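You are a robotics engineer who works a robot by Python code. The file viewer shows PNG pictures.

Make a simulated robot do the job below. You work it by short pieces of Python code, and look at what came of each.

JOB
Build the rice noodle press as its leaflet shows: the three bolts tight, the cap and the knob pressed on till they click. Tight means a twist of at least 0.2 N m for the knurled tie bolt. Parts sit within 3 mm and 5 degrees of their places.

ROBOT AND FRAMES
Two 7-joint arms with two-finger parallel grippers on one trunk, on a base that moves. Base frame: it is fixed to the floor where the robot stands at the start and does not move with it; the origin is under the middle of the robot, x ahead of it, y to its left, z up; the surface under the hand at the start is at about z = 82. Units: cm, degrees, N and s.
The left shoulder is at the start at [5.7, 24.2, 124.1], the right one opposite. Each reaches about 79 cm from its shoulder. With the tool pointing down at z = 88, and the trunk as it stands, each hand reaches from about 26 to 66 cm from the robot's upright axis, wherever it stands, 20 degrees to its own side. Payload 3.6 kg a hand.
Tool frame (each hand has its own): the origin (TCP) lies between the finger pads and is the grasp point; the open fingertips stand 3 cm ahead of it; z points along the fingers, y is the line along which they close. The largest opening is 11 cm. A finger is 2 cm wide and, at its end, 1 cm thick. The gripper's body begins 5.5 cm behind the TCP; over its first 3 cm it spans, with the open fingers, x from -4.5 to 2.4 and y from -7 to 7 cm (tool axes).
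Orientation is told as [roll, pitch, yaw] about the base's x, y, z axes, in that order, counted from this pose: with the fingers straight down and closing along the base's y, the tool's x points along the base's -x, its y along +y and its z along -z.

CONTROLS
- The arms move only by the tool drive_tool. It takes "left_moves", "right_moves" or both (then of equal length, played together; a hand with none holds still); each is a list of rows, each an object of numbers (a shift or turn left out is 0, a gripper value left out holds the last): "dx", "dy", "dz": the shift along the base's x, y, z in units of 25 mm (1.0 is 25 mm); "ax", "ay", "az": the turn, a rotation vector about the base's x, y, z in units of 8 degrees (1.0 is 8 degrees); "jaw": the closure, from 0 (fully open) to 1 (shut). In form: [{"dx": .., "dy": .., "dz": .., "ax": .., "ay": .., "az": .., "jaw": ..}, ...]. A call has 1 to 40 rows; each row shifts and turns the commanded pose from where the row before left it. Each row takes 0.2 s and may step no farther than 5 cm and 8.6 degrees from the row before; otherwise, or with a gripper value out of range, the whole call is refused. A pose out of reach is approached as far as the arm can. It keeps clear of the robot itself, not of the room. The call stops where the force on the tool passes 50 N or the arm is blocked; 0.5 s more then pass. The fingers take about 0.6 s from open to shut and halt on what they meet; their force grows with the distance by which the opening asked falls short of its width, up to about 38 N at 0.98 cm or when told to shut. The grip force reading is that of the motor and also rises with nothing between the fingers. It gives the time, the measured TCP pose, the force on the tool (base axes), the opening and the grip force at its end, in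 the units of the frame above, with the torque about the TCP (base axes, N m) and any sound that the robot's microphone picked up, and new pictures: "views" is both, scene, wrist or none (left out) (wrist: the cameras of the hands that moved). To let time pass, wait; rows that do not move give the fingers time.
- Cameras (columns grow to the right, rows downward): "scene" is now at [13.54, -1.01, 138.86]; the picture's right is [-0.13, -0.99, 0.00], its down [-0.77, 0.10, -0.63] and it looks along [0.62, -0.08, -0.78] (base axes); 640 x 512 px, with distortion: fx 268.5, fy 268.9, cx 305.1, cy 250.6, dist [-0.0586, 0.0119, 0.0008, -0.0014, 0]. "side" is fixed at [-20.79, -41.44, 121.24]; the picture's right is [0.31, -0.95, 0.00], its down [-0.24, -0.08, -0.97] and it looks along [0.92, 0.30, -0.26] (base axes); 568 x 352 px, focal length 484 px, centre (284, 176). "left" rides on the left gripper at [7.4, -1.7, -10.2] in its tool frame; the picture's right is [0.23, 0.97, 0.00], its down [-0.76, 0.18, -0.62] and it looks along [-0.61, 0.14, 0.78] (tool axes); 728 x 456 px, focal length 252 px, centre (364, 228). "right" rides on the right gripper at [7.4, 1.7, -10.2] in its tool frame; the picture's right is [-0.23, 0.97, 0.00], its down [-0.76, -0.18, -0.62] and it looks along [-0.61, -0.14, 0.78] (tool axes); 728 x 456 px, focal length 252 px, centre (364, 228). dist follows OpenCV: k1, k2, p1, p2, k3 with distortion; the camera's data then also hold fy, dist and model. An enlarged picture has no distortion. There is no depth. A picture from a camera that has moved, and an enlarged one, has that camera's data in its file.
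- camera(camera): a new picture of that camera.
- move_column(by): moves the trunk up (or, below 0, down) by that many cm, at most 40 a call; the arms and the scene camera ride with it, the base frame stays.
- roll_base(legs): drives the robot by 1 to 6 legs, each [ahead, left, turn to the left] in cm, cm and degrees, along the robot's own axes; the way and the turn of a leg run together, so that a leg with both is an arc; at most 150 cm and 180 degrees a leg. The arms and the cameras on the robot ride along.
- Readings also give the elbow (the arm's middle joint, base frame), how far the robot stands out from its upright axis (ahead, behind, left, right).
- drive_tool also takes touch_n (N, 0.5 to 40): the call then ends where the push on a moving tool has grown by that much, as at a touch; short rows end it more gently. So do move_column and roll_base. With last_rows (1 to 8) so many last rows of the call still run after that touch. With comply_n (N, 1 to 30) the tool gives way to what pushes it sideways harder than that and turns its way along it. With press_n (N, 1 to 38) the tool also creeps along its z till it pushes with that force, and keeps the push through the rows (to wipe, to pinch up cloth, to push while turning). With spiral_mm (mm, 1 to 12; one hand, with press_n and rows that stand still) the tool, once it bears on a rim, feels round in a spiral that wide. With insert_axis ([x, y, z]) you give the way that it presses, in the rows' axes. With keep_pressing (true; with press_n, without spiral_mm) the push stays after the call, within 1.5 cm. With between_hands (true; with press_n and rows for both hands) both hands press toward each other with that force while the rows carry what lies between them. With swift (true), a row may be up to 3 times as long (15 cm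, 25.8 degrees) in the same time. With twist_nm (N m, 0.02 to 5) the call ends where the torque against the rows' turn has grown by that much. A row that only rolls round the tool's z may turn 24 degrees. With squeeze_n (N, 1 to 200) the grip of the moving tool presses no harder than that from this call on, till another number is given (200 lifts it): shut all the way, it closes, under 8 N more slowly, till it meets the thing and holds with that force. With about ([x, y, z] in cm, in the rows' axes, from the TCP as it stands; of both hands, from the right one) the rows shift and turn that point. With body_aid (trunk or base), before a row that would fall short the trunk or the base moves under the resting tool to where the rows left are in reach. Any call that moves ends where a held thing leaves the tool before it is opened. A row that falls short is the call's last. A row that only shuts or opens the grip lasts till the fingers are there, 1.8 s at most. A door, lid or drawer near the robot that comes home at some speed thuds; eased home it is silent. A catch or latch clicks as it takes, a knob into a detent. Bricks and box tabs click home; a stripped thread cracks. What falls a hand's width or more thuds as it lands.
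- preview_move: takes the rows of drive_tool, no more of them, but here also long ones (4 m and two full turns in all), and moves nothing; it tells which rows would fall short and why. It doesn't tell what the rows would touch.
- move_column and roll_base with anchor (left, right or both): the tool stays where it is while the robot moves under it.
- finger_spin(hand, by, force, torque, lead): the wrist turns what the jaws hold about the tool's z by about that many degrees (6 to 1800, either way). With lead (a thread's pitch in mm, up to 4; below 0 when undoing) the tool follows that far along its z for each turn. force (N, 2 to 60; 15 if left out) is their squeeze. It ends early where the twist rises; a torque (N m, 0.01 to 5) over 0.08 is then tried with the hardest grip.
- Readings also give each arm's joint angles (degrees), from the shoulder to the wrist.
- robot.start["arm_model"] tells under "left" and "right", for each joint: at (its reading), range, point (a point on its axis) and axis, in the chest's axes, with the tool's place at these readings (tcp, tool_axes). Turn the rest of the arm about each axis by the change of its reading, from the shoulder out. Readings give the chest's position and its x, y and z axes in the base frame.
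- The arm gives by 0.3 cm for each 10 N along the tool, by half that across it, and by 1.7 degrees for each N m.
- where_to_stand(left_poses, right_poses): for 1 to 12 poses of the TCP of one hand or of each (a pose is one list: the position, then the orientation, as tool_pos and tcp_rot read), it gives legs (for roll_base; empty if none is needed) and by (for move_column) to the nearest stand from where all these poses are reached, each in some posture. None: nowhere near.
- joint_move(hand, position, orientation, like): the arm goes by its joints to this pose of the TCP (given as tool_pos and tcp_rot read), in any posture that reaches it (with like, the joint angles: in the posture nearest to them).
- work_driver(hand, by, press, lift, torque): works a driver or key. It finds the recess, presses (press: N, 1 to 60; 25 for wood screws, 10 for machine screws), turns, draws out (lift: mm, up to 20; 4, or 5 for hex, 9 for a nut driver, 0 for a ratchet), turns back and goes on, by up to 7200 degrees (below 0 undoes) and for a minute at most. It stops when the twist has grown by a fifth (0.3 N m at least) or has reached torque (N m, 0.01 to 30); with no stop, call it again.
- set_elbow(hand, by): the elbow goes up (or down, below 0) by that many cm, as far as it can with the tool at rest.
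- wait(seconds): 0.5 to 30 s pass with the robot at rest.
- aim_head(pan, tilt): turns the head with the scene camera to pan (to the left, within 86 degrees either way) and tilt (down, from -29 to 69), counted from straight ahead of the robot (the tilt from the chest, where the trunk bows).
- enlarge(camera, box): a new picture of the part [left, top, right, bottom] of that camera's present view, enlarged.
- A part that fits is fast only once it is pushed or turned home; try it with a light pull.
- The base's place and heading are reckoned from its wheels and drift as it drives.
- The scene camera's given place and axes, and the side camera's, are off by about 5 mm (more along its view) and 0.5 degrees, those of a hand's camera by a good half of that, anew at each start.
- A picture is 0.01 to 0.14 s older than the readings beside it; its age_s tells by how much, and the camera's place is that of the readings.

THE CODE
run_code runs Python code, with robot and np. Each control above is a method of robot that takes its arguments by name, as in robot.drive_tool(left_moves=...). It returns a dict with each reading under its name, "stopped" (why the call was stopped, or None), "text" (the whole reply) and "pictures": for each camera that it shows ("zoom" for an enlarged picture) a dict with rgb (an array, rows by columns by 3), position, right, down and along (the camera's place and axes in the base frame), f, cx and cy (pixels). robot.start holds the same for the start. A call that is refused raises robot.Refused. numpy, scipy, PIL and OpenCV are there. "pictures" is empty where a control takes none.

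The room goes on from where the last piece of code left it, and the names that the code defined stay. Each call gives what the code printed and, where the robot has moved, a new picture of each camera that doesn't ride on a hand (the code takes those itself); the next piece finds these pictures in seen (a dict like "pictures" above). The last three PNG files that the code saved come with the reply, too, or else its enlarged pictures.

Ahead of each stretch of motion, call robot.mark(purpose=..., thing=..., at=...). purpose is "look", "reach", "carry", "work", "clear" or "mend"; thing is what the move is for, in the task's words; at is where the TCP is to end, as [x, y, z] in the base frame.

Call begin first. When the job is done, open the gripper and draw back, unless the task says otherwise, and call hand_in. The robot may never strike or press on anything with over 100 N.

Request:
begin()

```text
The code runs in /workdir/runs/start0.
time_s: 0.0
left_tool_pos: [45.6, 10.41, 127.41]
left_tcp_rot: [0.0, 0.0, 0.1]
left_force: [0.2, 0.0, 0.3]
left_wrist_torque: [0.0, 0.01, 0.03]
left_finger_gap: 11.02
left_grasp_force: 0.1
left_joint angles: [132.7, 23.9, -101.0, 86.5, 163.6, -119.4, 102.0]
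left_elbow: [29.76, 34.16, 141.62]
right_tool_pos: [30.4, -17.0, 118.44]
right_tcp_rot: [0.0, 0.0, 0.0]
right_force: [0.7, 0.3, 0.4]
right_wrist_torque: [0.05, -0.01, 0.0]
right_finger_gap: 11.02
right_grasp_force: 0.1
right_joint angles: [120.1, 48.1, -85.3, 133.8, -101.4, 116.5, -131.4]
right_elbow: [26.39, -45.53, 133.57]
trunk travel left (down, up): [-35.6, 40.7]
robot x, y, heading: [-0.28, 0.37, -0.1]
stands out: [51.1, 30.5, 41.1, 51.8]
chest position: [3.75, -0.15, 124.31]
chest axes: [[0.9947, 0.0, -0.1024], [0.0, 1.0, 0.0001], [0.1024, -0.0001, 0.9947]]
head pan, tilt: [-7.4, 51.2]
at 0 s; pictures: scene, side
```

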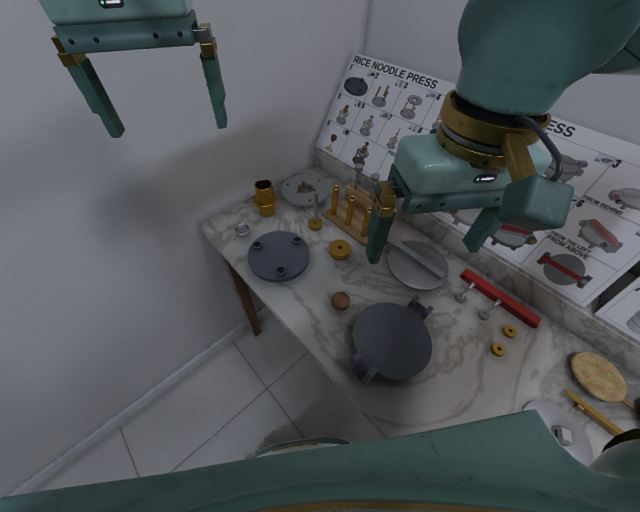

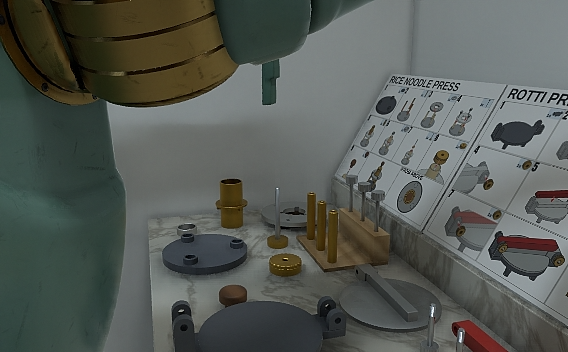

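```python
from PIL import Image
import json
print({k:(v if k not in('pictures','text') else None) for k,v in robot.start.items()})
def sv(p,name):
    Image.fromarray(p['rgb']).save(name)
z1=robot.enlarge(camera='side',box=[330,65,510,245]); sv(z1['pictures']['zoom'],'a.png'); print(z1['text'])
z2=robot.enlarge(camera='scene',box=[310,45,460,195]); sv(z2['pictures']['zoom'],'b.png')
z3=robot.enlarge(camera='scene',box=[220,150,400,330]); sv(z3['pictures']['zoom'],'c.png')
```

```text
{'stopped': None, 'text': None, 'time_s': 0.0, 'left_tool_pos': [45.6, 10.41, 127.41], 'left_tcp_rot': [0.0, 0.0, 0.1], 'left_force': [0.2, 0.0, 0.3], 'left_wrist_torque': [0.0, 0.01, 0.03], 'left_finger_gap': 11.02, 'left_grasp_force': 0.1, 'left_joint angles': [132.7, 23.9, -101.0, 86.5, 163.6, -119.4, 102.0], 'left_elbow': [29.76, 34.16, 141.62], 'right_tool_pos': [30.4, -17.0, 118.44], 'right_tcp_rot': [0.0, 0.0, 0.0], 'right_force': [0.7, 0.3, 0.4], 'right_wrist_torque': [0.05, -0.01, 0.0], 'right_finger_gap': 11.02, 'right_grasp_force': 0.1, 'right_joint angles': [120.1, 48.1, -85.3, 133.8, -101.4, 116.5, -131.4], 'right_elbow': [26.39, -45.53, 133.57], 'trunk travel left (down, up)': [-35.6, 40.7], 'robot x, y, heading': [-0.28, 0.37, -0.1], 'stands out': [51.1, 30.5, 41.1, 51.8], 'chest position': [3.75, -0.15, 124.31], 'chest axes': [[0.9947, 0.0, -0.1024], [0.0, 1.0, 0.0001], [0.1024, -0.0001, 0.9947]], 'head pan, tilt': [-7.4, 51.2], 'pictures': None, 'arm_model': {'left': {'at': [132.68, 23.85, -100.99, 86.53, 163.65, -119.42, 102.0], 'range': [[-66.0, 170.0], [-23.0, 147.0], [-147.0, 147.0], [2.0, 144.0], [-164.0, 164.0], [-164.0, 164.0], [-172.0, 172.0]], 'point': [[1.94, 17.37, 0.02], [1.94, 24.18, 0.02], [8.23, 27.96, 5.83], [24.14, 34.18, 19.75], [30.27, 27.48, 23.07], [39.29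, 10.41, 26.33], [39.86, 10.41, 20.85]], 'axis': [[0.0, -1.0, 0.0001], [-0.6782, 0.0, 0.7349], [-0.6721, -0.4044, -0.6203], [0.6091, 0.1743, -0.7737], [-0.4609, 0.8717, -0.1665], [-0.894, 0.1795, 0.4106], [-0.1026, 0.0002, 0.9947]], 'slides': [False, False, False, False, False, False, False], 'tcp': [41.24, 10.4, 7.43], 'tool_axes': [[-0.9947, -0.0008, -0.1026], [-0.0008, 1.0, -0.0002], [0.1026, -0.0002, -0.9947]]}, 'right': {'at': [120.12, 48.07, -85.34, 133.76, -101.4, 116.47, -131.39], 'range': [[-66.0, 170.0], [-23.0, 147.0], [-147.0, 147.0], [2.0, 144.0], [-164.0, 164.0], [-164.0, 164.0], [-172.0, 172.0]], 'point': [[1.94, -17.36, 0.02], [1.94, -24.16, 0.02], [7.35, -31.13, 3.16], [21.72, -45.43, 11.79], [24.46, -36.48, 14.19], [25.12, -16.98, 15.91], [25.69, -16.99, 10.43]], 'axis': [[0.0, -1.0, 0.0001], [0.5022, 0.0, -0.8648], [0.5779, -0.7439, 0.3356], [-0.5528, -0.0543, 0.8315], [0.0339, 0.9956, 0.0875], [-0.5951, 0.5723, -0.5642], [0.1022, -0.0004, -0.9948]], 'slides': [False, False, False, False, False, False, False], 'tcp': [27.07, -16.99, -2.99], 'tool_axes': [[-0.9948, -0.0001, -0.1023], [-0.0001, 1.0, -0.0004], [0.1022, -0.0004, -0.9948]]}}}
1.96 times; it has an f, cx and cy of its own
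at 0 s; pictures: a.png, b.png, c.png
```

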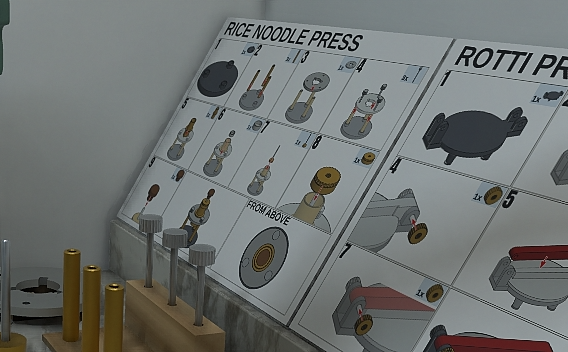

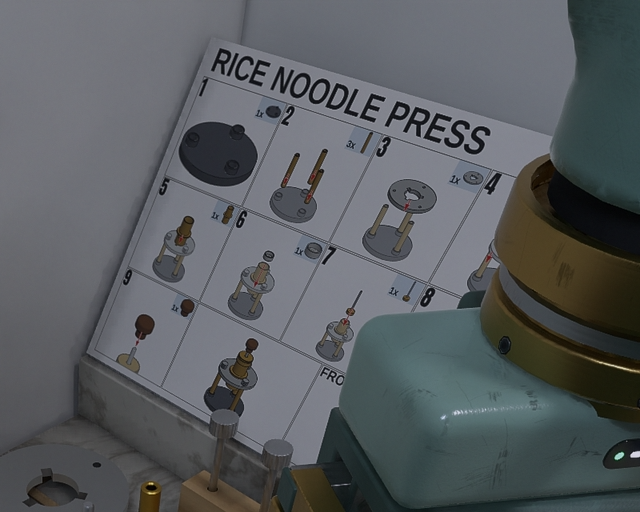

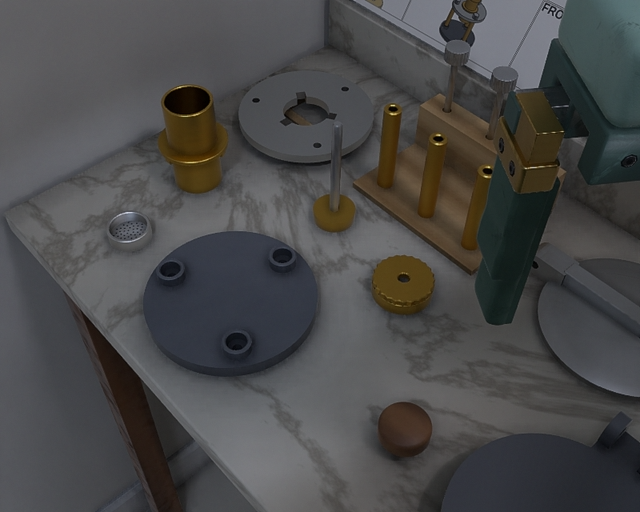

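```python
def zoom(cam,box,name=None):
    r=robot.enlarge(camera=cam,box=list(box)); p=r['pictures']['zoom']
    if name: sv(p,name)
    return p
a=zoom('scene',[338,62,418,126],'a.png')
b=zoom('scene',[318,95,398,159],'b.png')
c=zoom('scene',[375,80,455,144],'c.png')
print({k:v for k,v in a.items() if k!='rgb'})
```

```text
{'position': array([ 13.54,  -1.01, 138.86]), 'right': array([-0.1292, -0.9916,  0.    ]), 'down': array([-0.7735,  0.1007, -0.6257]), 'along': array([ 0.6205, -0.0808, -0.7801]), 'f': 1971.0, 'cx': -234.9, 'cy': 1438.9, 'age_s': 0.065}
at 0 s; pictures: a.png, b.png, c.png
```

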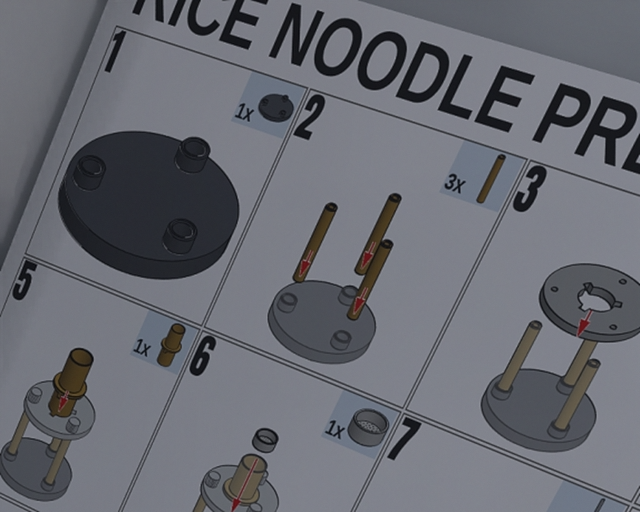

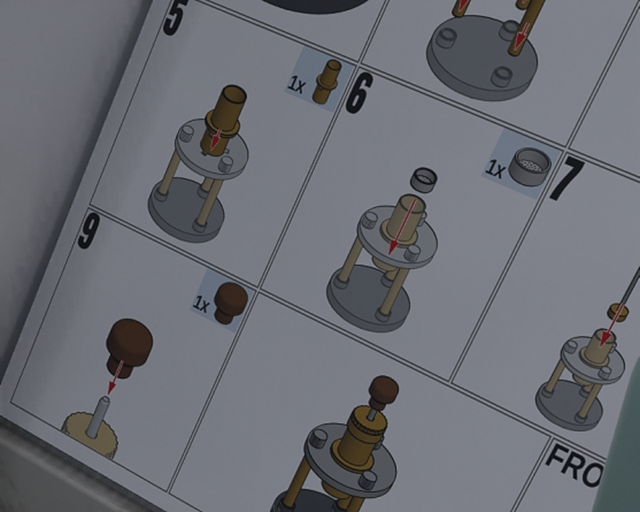

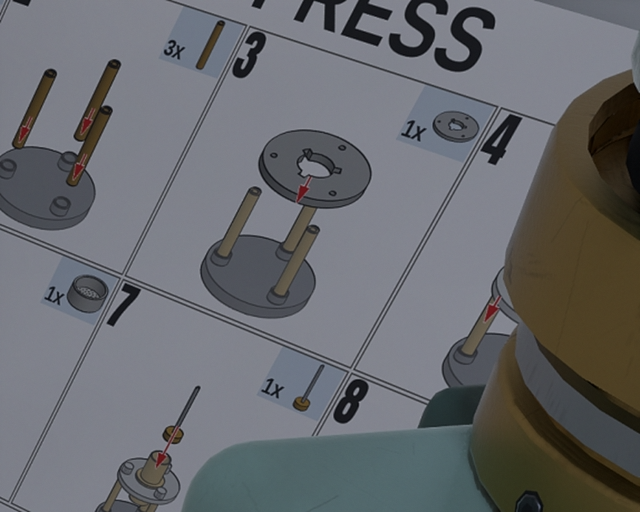

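```python
l=robot.camera(camera='left'); sv(l['pictures']['left'],'a.png')
r=robot.camera(camera='right'); sv(r['pictures']['right'],'b.png')
print({k:v for k,v in l['pictures']['left'].items() if k!='rgb'})
print({k:v for k,v in r['pictures']['right'].items() if k!='rgb'})
c=zoom('side',[410,85,495,185],'c.png')
```

```text
{'position': array([ 38.27,   8.48, 137.68]), 'right': array([-2.265e-01,  9.741e-01, -1.000e-04]), 'down': array([0.7618, 0.1772, 0.623 ]), 'along': array([ 0.6068,  0.1411, -0.7823]), 'f': 252.2, 'cx': 364.0, 'cy': 228.0, 'age_s': 0.088}
{'position': array([ 23.07, -15.37, 128.71]), 'right': array([2.268e-01, 9.740e-01, 1.000e-04]), 'down': array([ 0.7622, -0.1775,  0.6225]), 'along': array([ 0.6063, -0.1412, -0.7826]), 'f': 252.2, 'cx': 364.0, 'cy': 228.0, 'age_s': 0.082}
at 0 s; pictures: a.png, b.png, c.png
```

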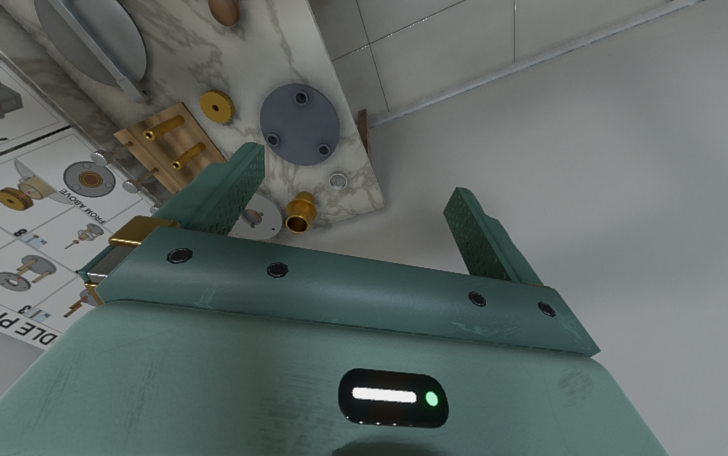

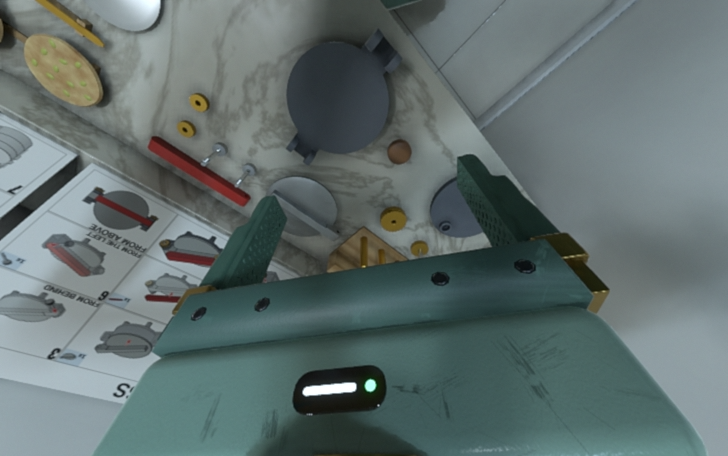

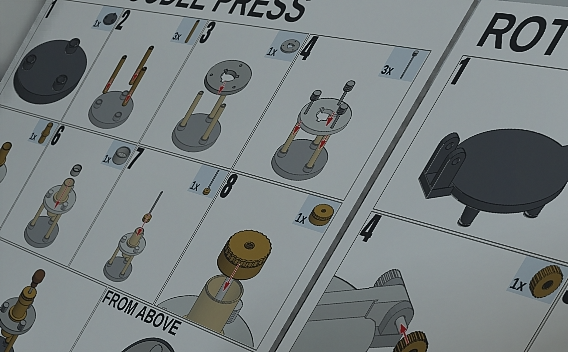

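```python
def up(p,name,k=2):
    im=Image.fromarray(p['rgb']); im=im.resize((int(im.width*k),int(im.height*k)),Image.LANCZOS); im.save(name)
up(zoom('side',[425,92,490,150]),'a.png')
up(zoom('side',[385,140,470,215]),'b.png')
up(zoom('left',[0,135,130,260]),'c.png')
```

```text
at 0 s; pictures: a.png, b.png, c.png
```

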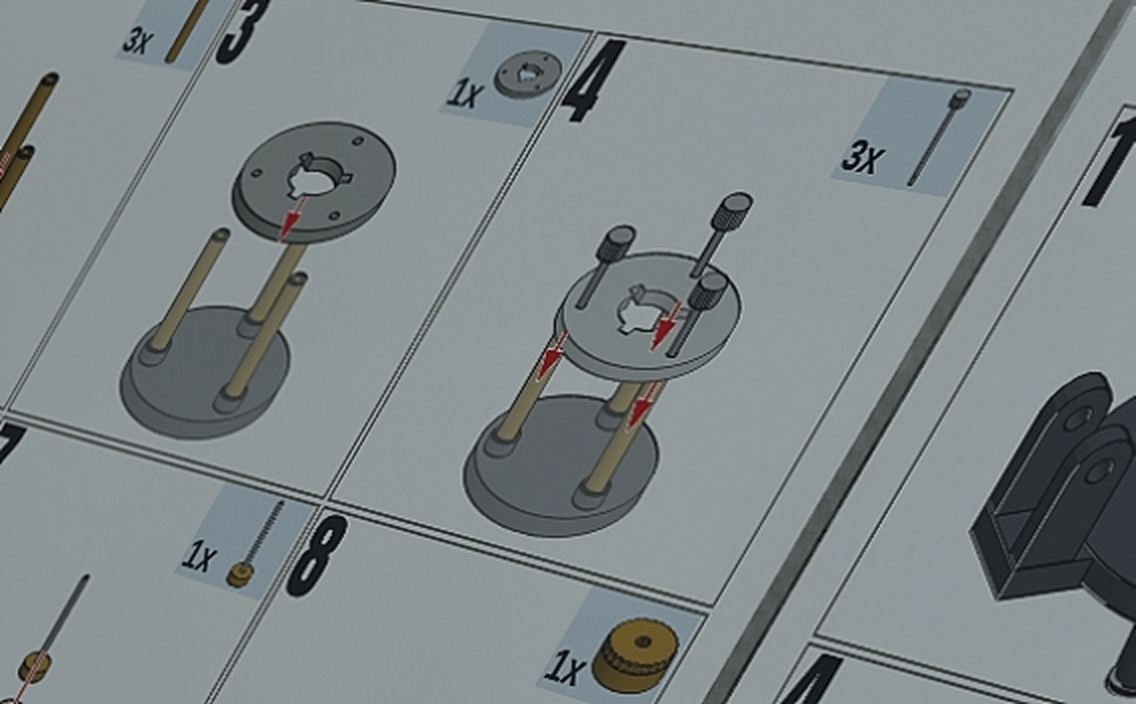

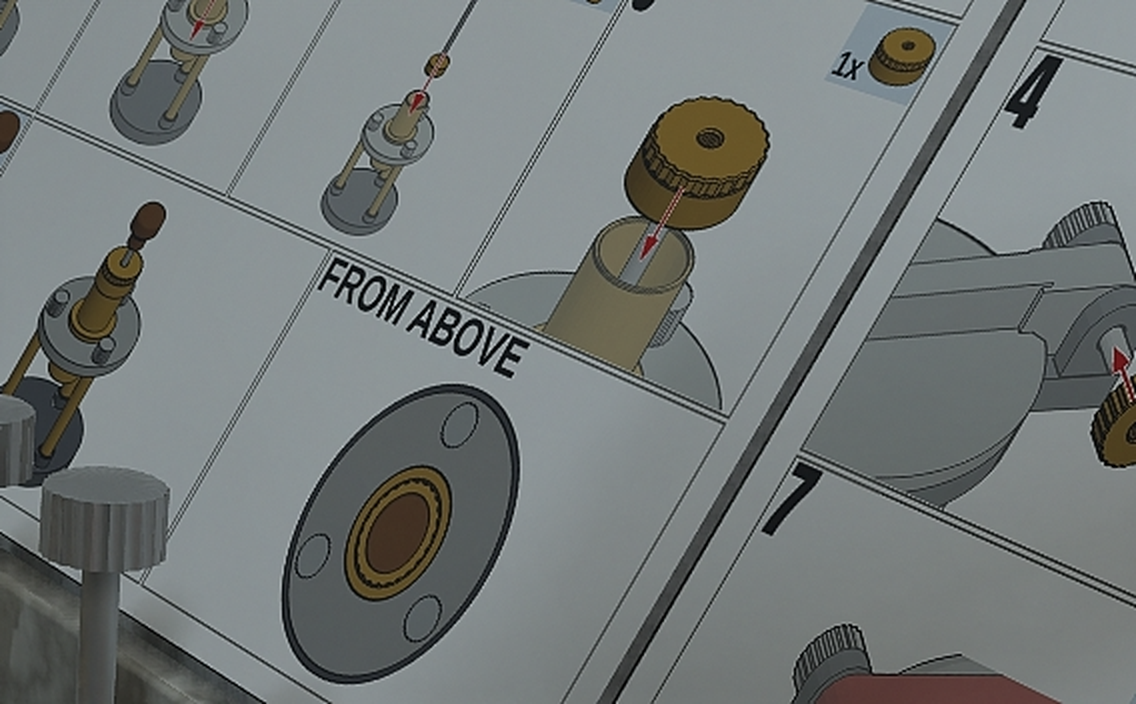

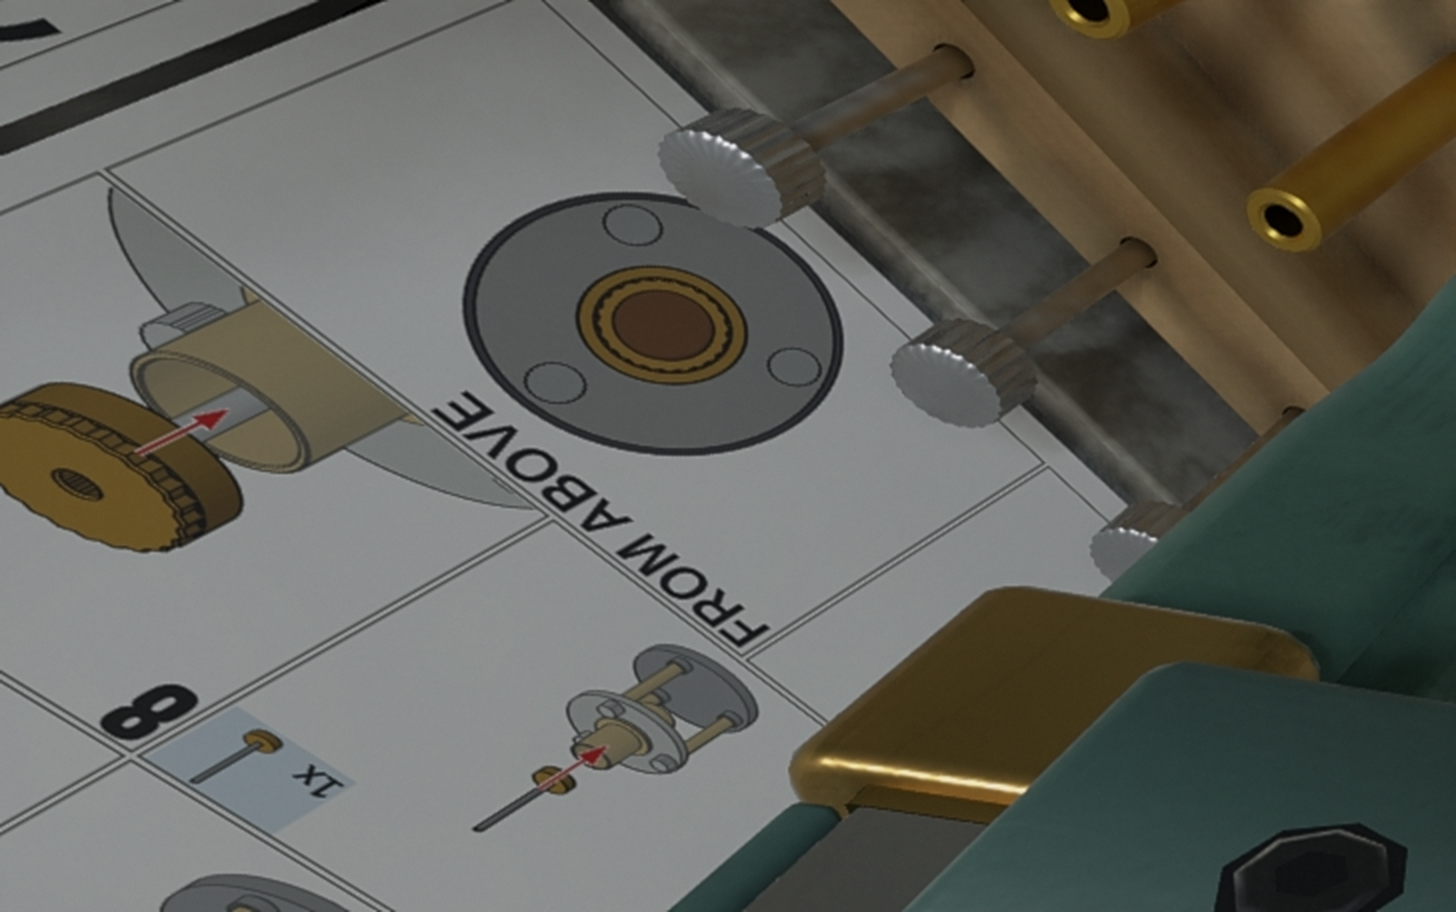

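```python
Z={}
Z['s1']=zoom('side',[155,215,255,277]); up(Z['s1'],'a.png')
Z['s2']=zoom('side',[205,172,315,252]); up(Z['s2'],'b.png')
Z['s3']=zoom('side',[270,168,410,282]); up(Z['s3'],'c.png')
for k in Z: print(k,{a:b for a,b in Z[k].items() if a!='rgb'})
```

```text
s1 {'position': array([-20.79, -41.44, 121.24]), 'right': array([ 0.3065, -0.9519,  0.    ]), 'down': array([-0.2435, -0.0784, -0.9667]), 'along': array([ 0.9202,  0.2963, -0.2558]), 'f': 2745.4, 'cx': 732.5, 'cy': -221.4, 'age_s': 0.071}
s2 {'position': array([-20.79, -41.44, 121.24]), 'right': array([ 0.3065, -0.9519,  0.    ]), 'down': array([-0.2435, -0.0784, -0.9667]), 'along': array([ 0.9202,  0.2963, -0.2558]), 'f': 2127.6, 'cx': 389.6, 'cy': 17.6, 'age_s': 0.071}
s3 {'position': array([-20.79, -41.44, 121.24]), 'right': array([ 0.3065, -0.9519,  0.    ]), 'down': array([-0.2435, -0.0784, -0.9667]), 'along': array([ 0.9202,  0.2963, -0.2558]), 'f': 1493.1, 'cx': 111.1, 'cy': 24.7, 'age_s': 0.071}
at 0 s; pictures: a.png, b.png, c.png
```

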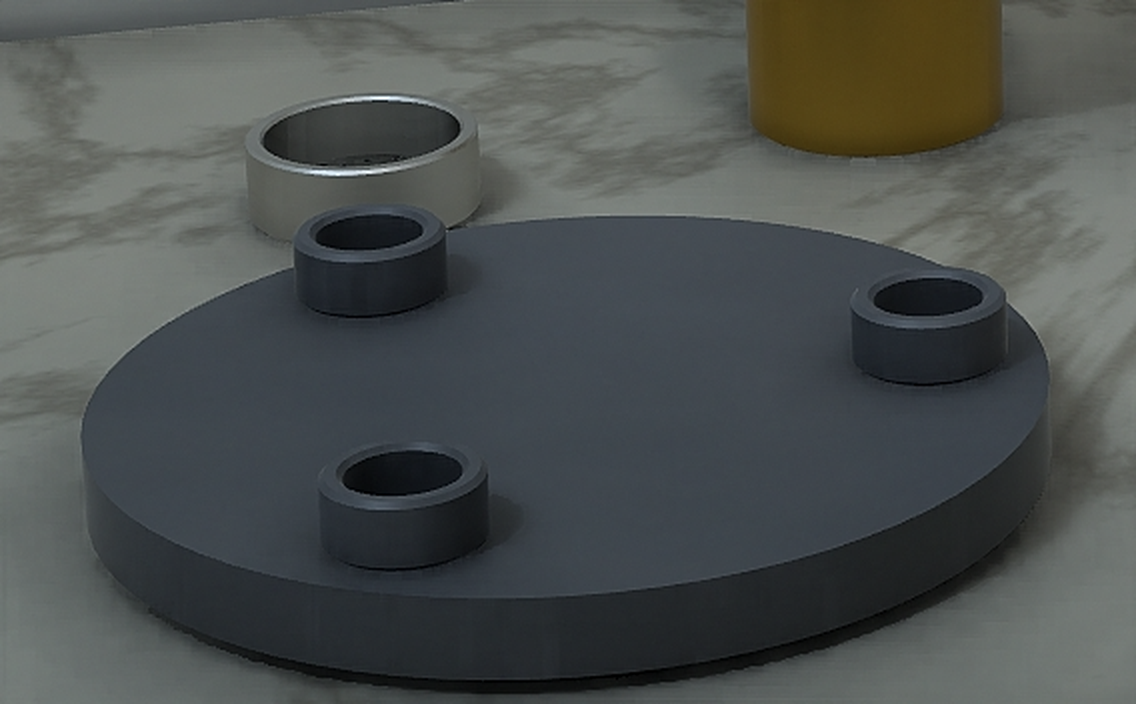

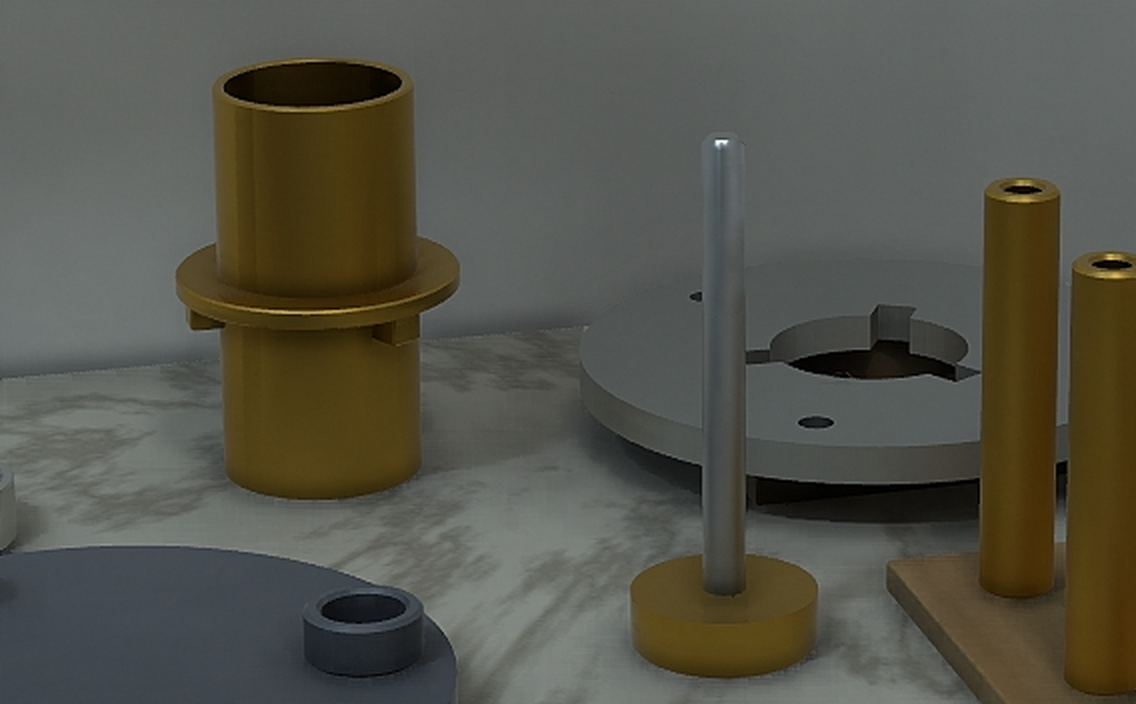

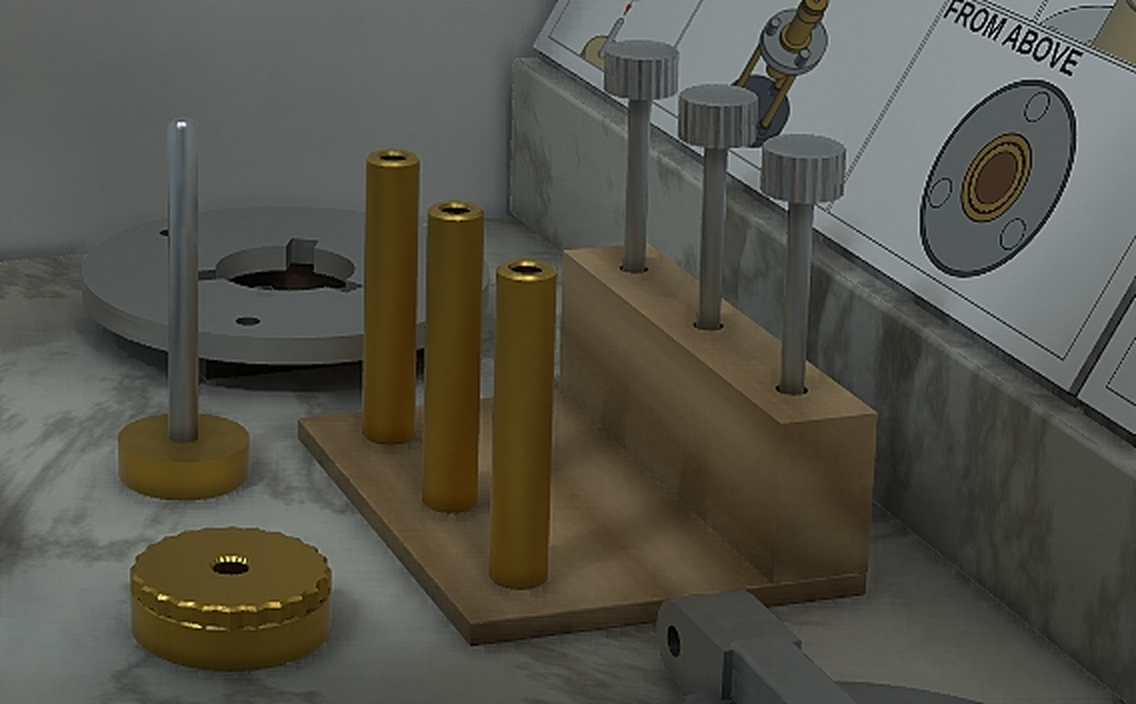

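```python
Z['c1']=zoom('scene',[228,205,328,285]); up(Z['c1'],'a.png')
Z['c2']=zoom('scene',[245,160,345,240]); up(Z['c2'],'b.png')
Z['c3']=zoom('scene',[305,150,405,230]); up(Z['c3'],'c.png')
for k in Z: print(k,{a:b for a,b in Z[k].items() if a in('f','cx','cy')})
```

```text
s1 {'f': 2745.4, 'cx': 732.5, 'cy': -221.4}
s2 {'f': 2127.6, 'cx': 389.6, 'cy': 17.6}
s3 {'f': 1493.1, 'cx': 111.1, 'cy': 24.7}
c1 {'f': 1710.3, 'cx': 493.6, 'cy': 292.2}
c2 {'f': 1701.8, 'cx': 384.3, 'cy': 578.9}
c3 {'f': 1682.8, 'cx': 1.0, 'cy': 641.0}
at 0 s; pictures: a.png, b.png, c.png
```

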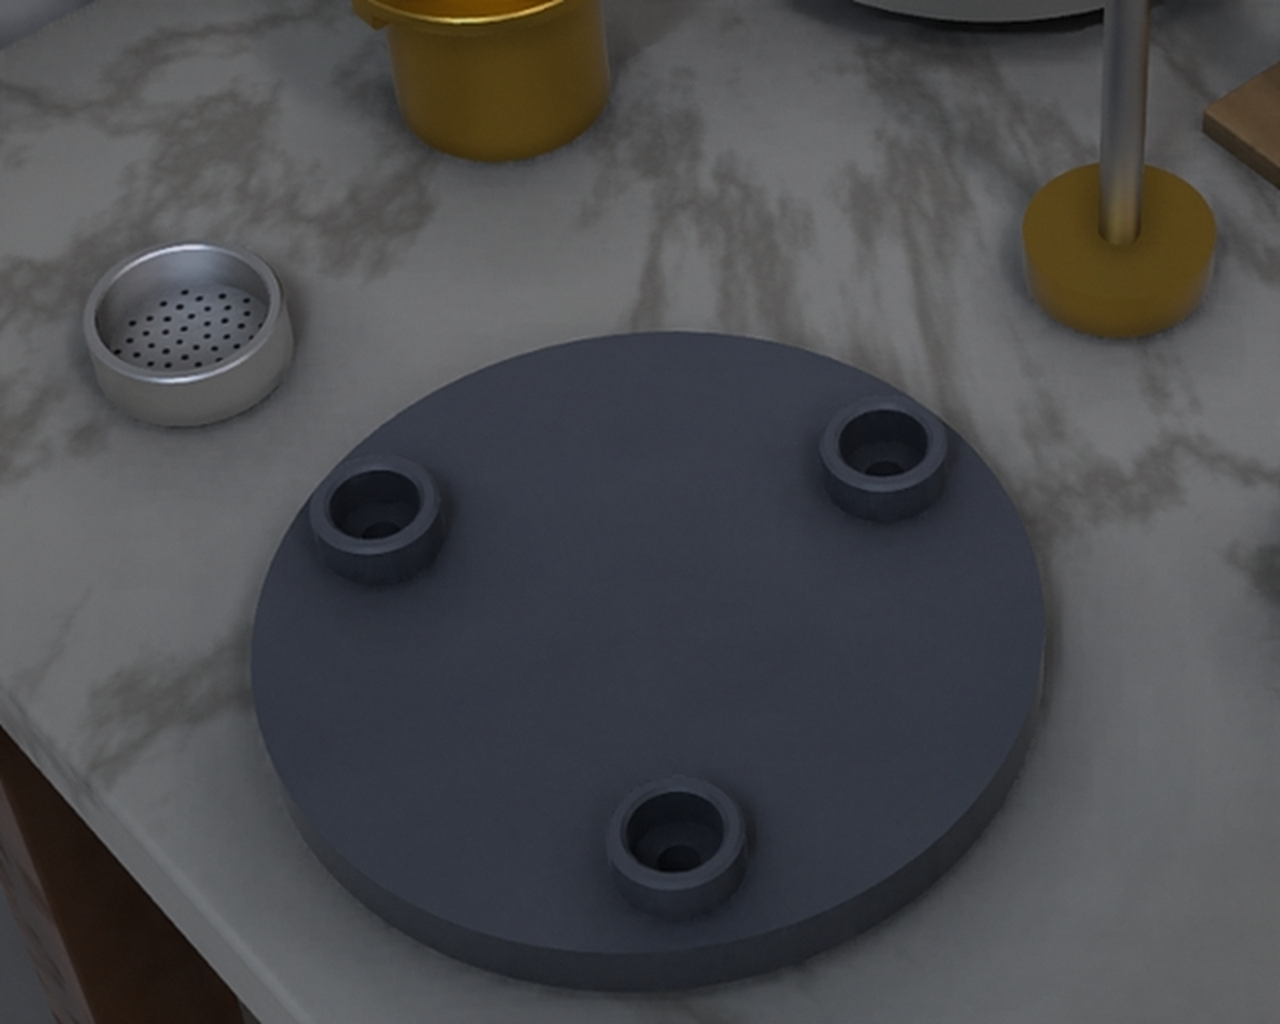

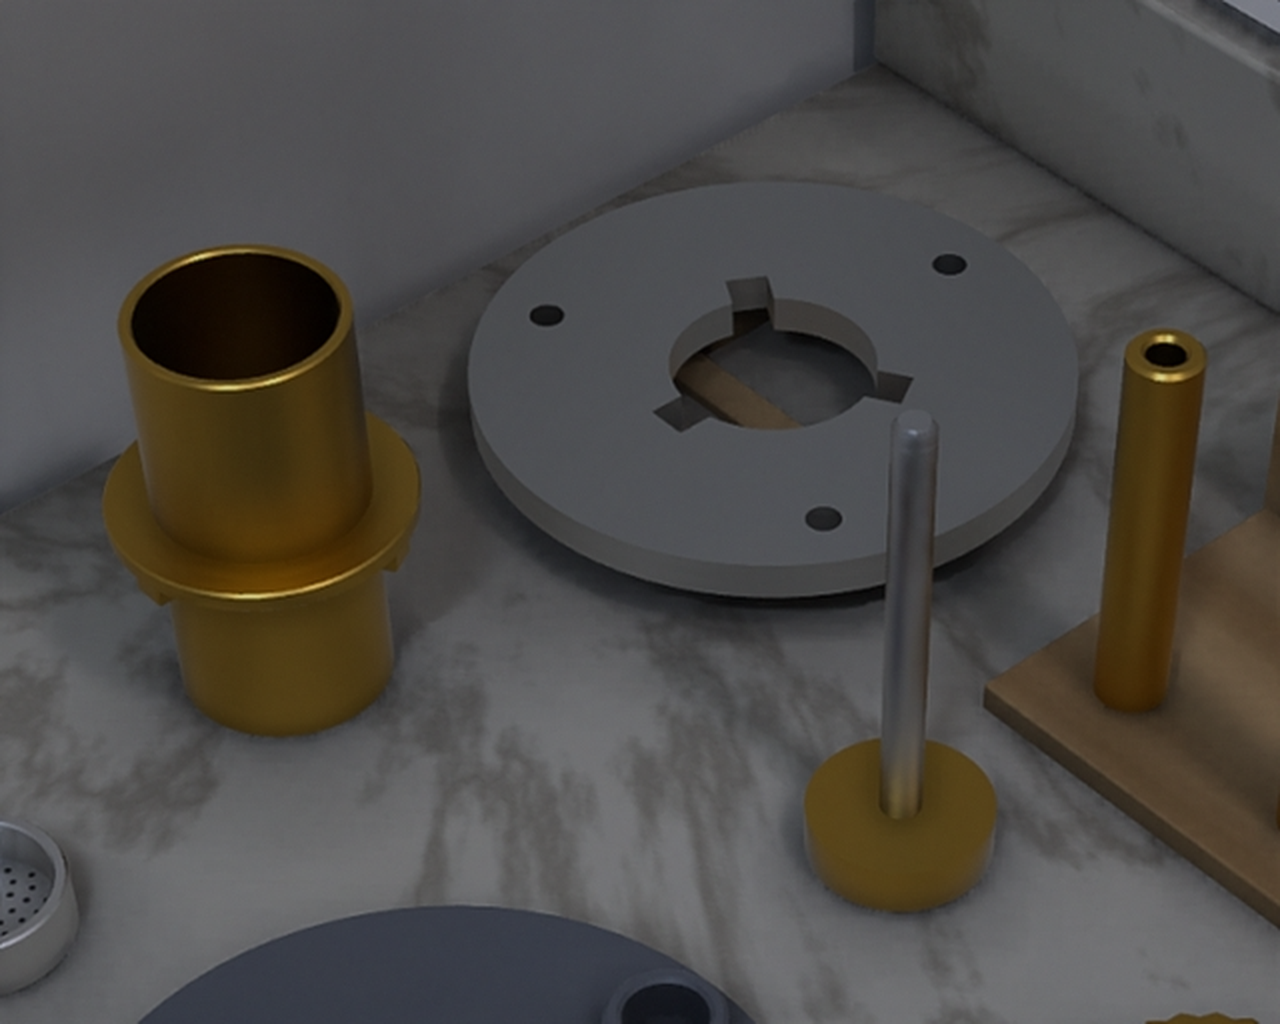

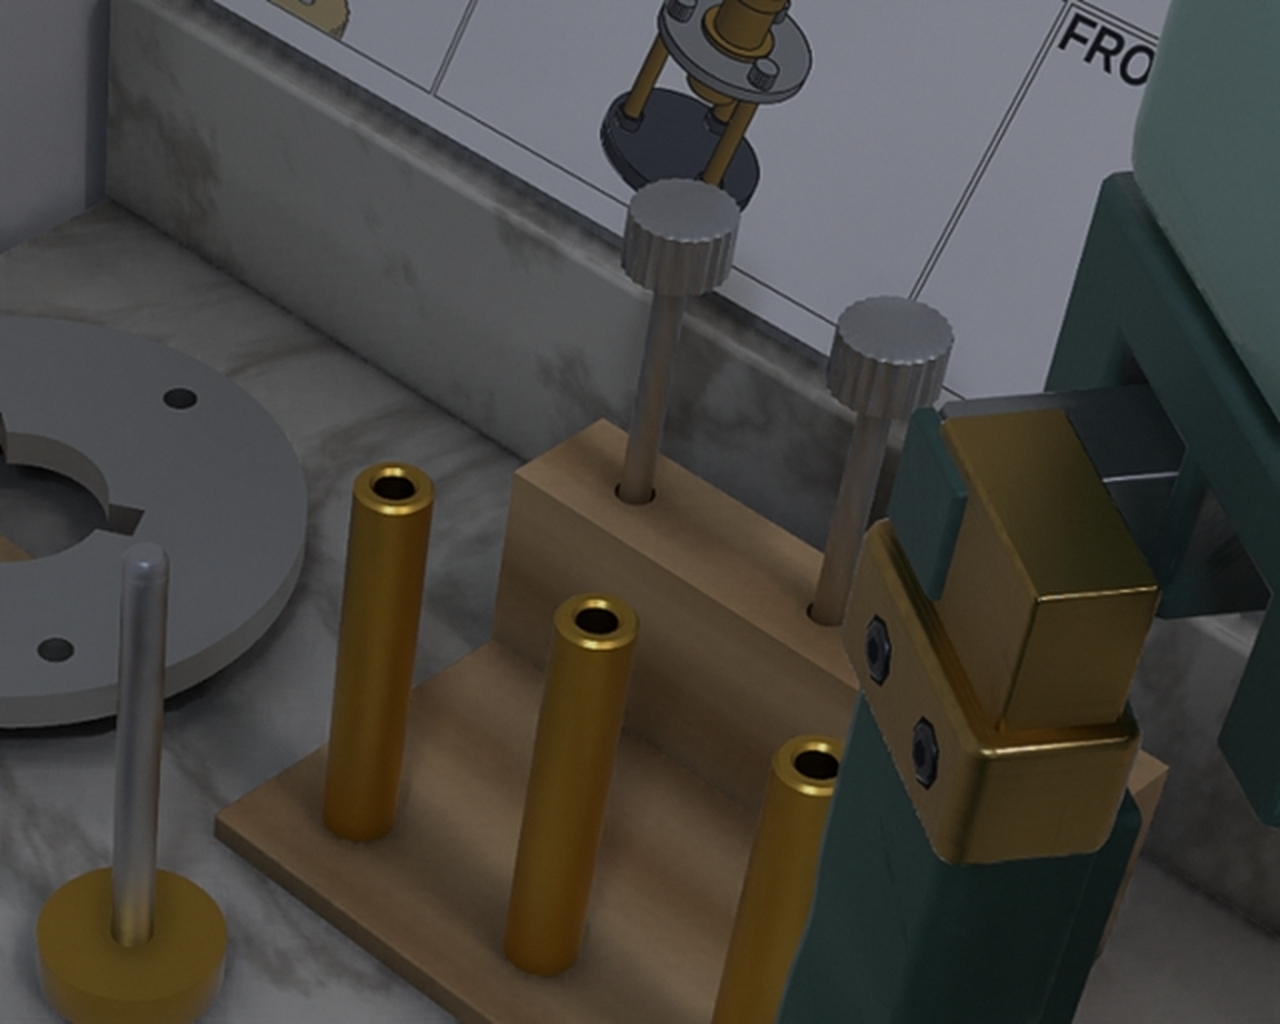

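```python
Z['l1']=zoom('left',[240,78,380,200]); up(Z['l1'],'a.png')
Z['l2']=zoom('left',[225,160,365,245]); up(Z['l2'],'b.png')
Z['l3']=zoom('left',[85,85,245,200]); up(Z['l3'],'c.png')
for k in Z: print(k,{a:b for a,b in Z[k].items() if a in('f','cx','cy')})
```

```text
s1 {'f': 2745.4, 'cx': 732.5, 'cy': -221.4}
s2 {'f': 2127.6, 'cx': 389.6, 'cy': 17.6}
s3 {'f': 1493.1, 'cx': 111.1, 'cy': 24.7}
c1 {'f': 1710.3, 'cx': 493.6, 'cy': 292.2}
c2 {'f': 1701.8, 'cx': 384.3, 'cy': 578.9}
c3 {'f': 1682.8, 'cx': 1.0, 'cy': 641.0}
l1 {'f': 942.6, 'cx': 565.8, 'cy': 560.7}
l2 {'f': 1311.3, 'cx': 722.8, 'cy': 360.6}
l3 {'f': 1000.0, 'cx': 1153.1, 'cy': 567.0}
at 0 s; pictures: a.png, b.png, c.png
```

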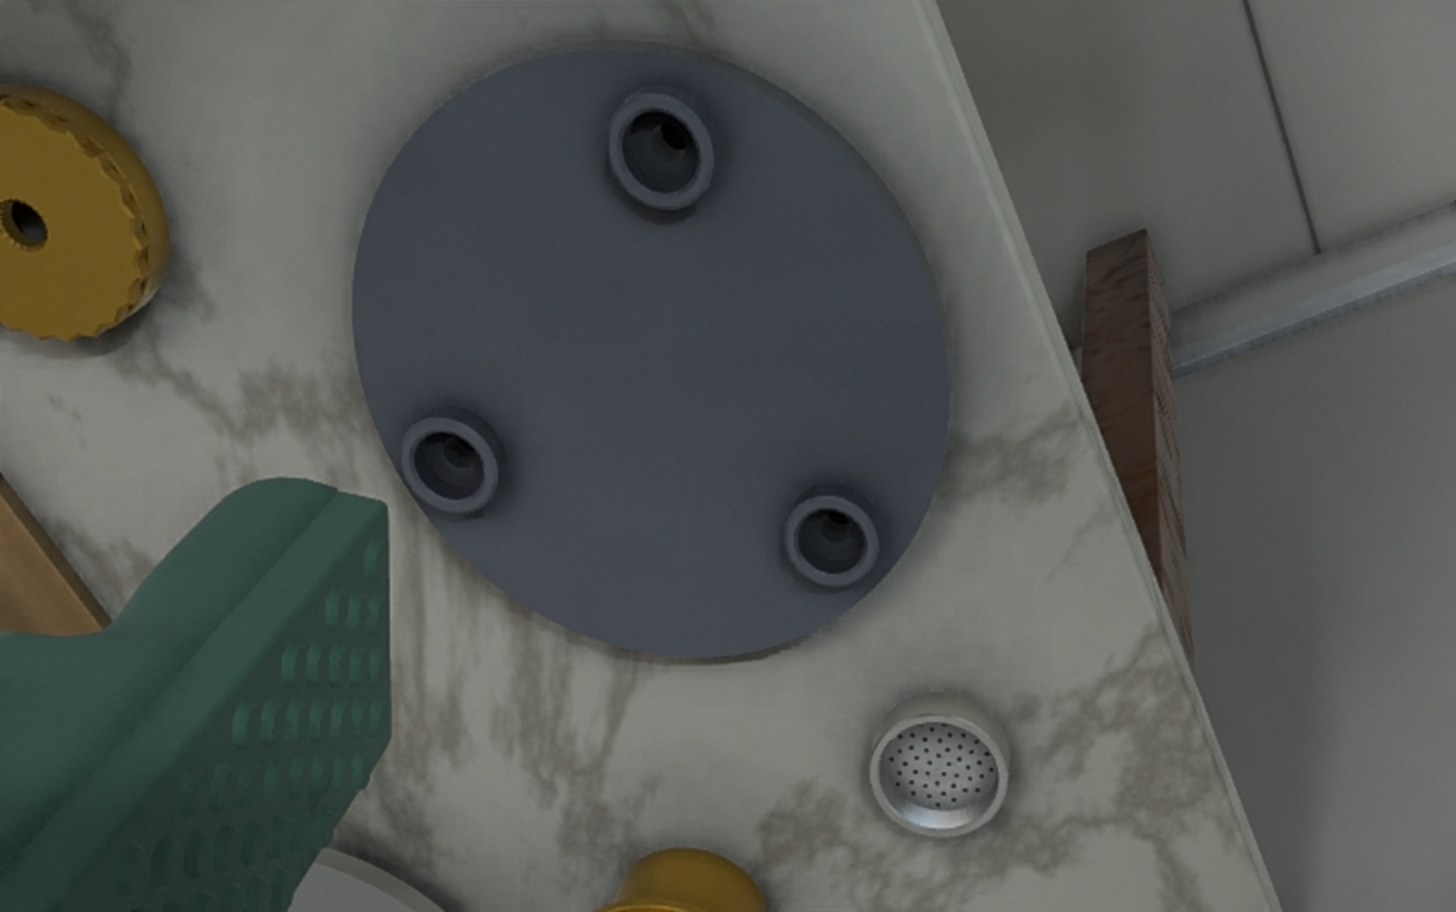

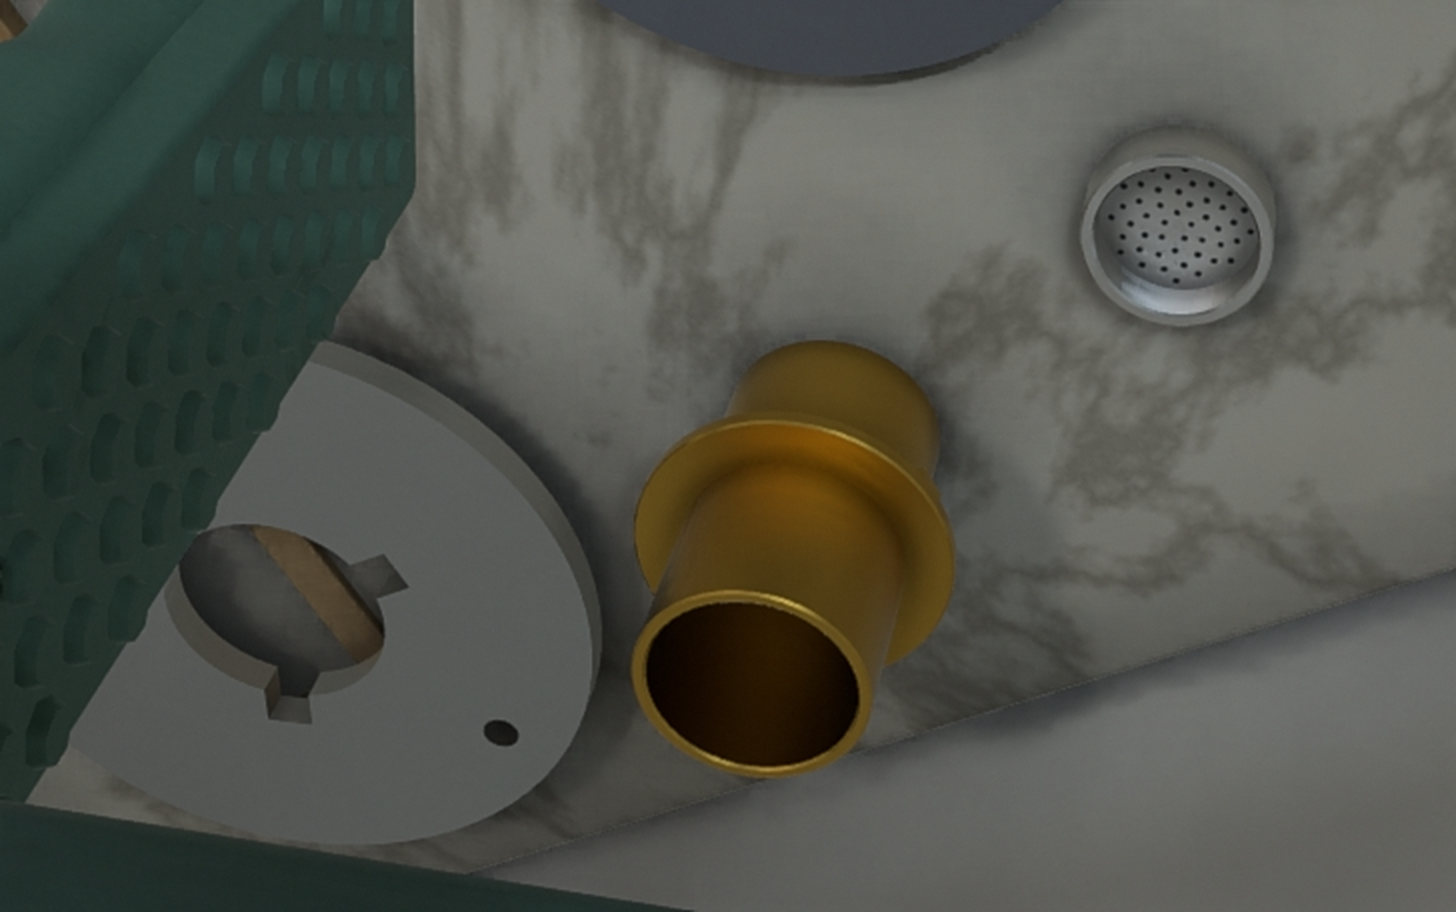

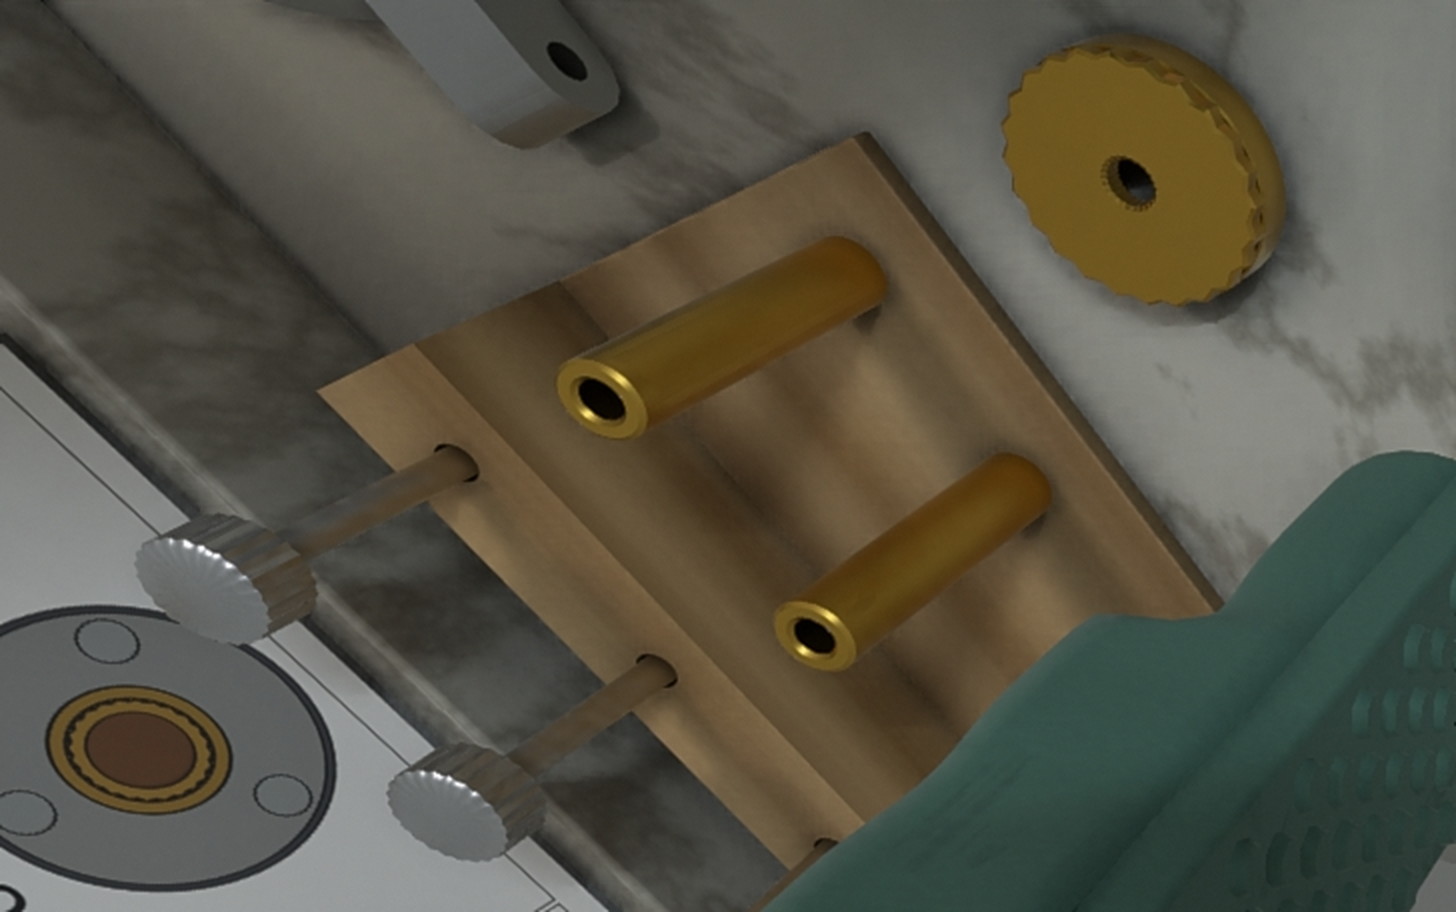

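```python
Z['r1']=zoom('right',[340,180,490,275]); up(Z['r1'],'a.png')
Z['c4']=zoom('scene',[300,232,400,318]); up(Z['c4'],'b.png')
Z['s4']=zoom('side',[205,245,315,315]); up(Z['s4'],'c.png')
for k in Z: print(k,{a:b for a,b in Z[k].items() if a in('f','cx','cy')})
```

```text
s1 {'f': 2745.4, 'cx': 732.5, 'cy': -221.4}
s2 {'f': 2127.6, 'cx': 389.6, 'cy': 17.6}
s3 {'f': 1493.1, 'cx': 111.1, 'cy': 24.7}
c1 {'f': 1710.3, 'cx': 493.6, 'cy': 292.2}
c2 {'f': 1701.8, 'cx': 384.3, 'cy': 578.9}
c3 {'f': 1682.8, 'cx': 1.0, 'cy': 641.0}
l1 {'f': 942.6, 'cx': 565.8, 'cy': 560.7}
l2 {'f': 1311.3, 'cx': 722.8, 'cy': 360.6}
l3 {'f': 1000.0, 'cx': 1153.1, 'cy': 567.0}
r1 {'f': 1210.5, 'cx': 119.2, 'cy': 230.4}
c4 {'f': 1583.8, 'cx': 51.5, 'cy': 110.7}
s4 {'f': 2431.6, 'cx': 404.7, 'cy': -347.0}
at 0 s; pictures: a.png, b.png, c.png
```

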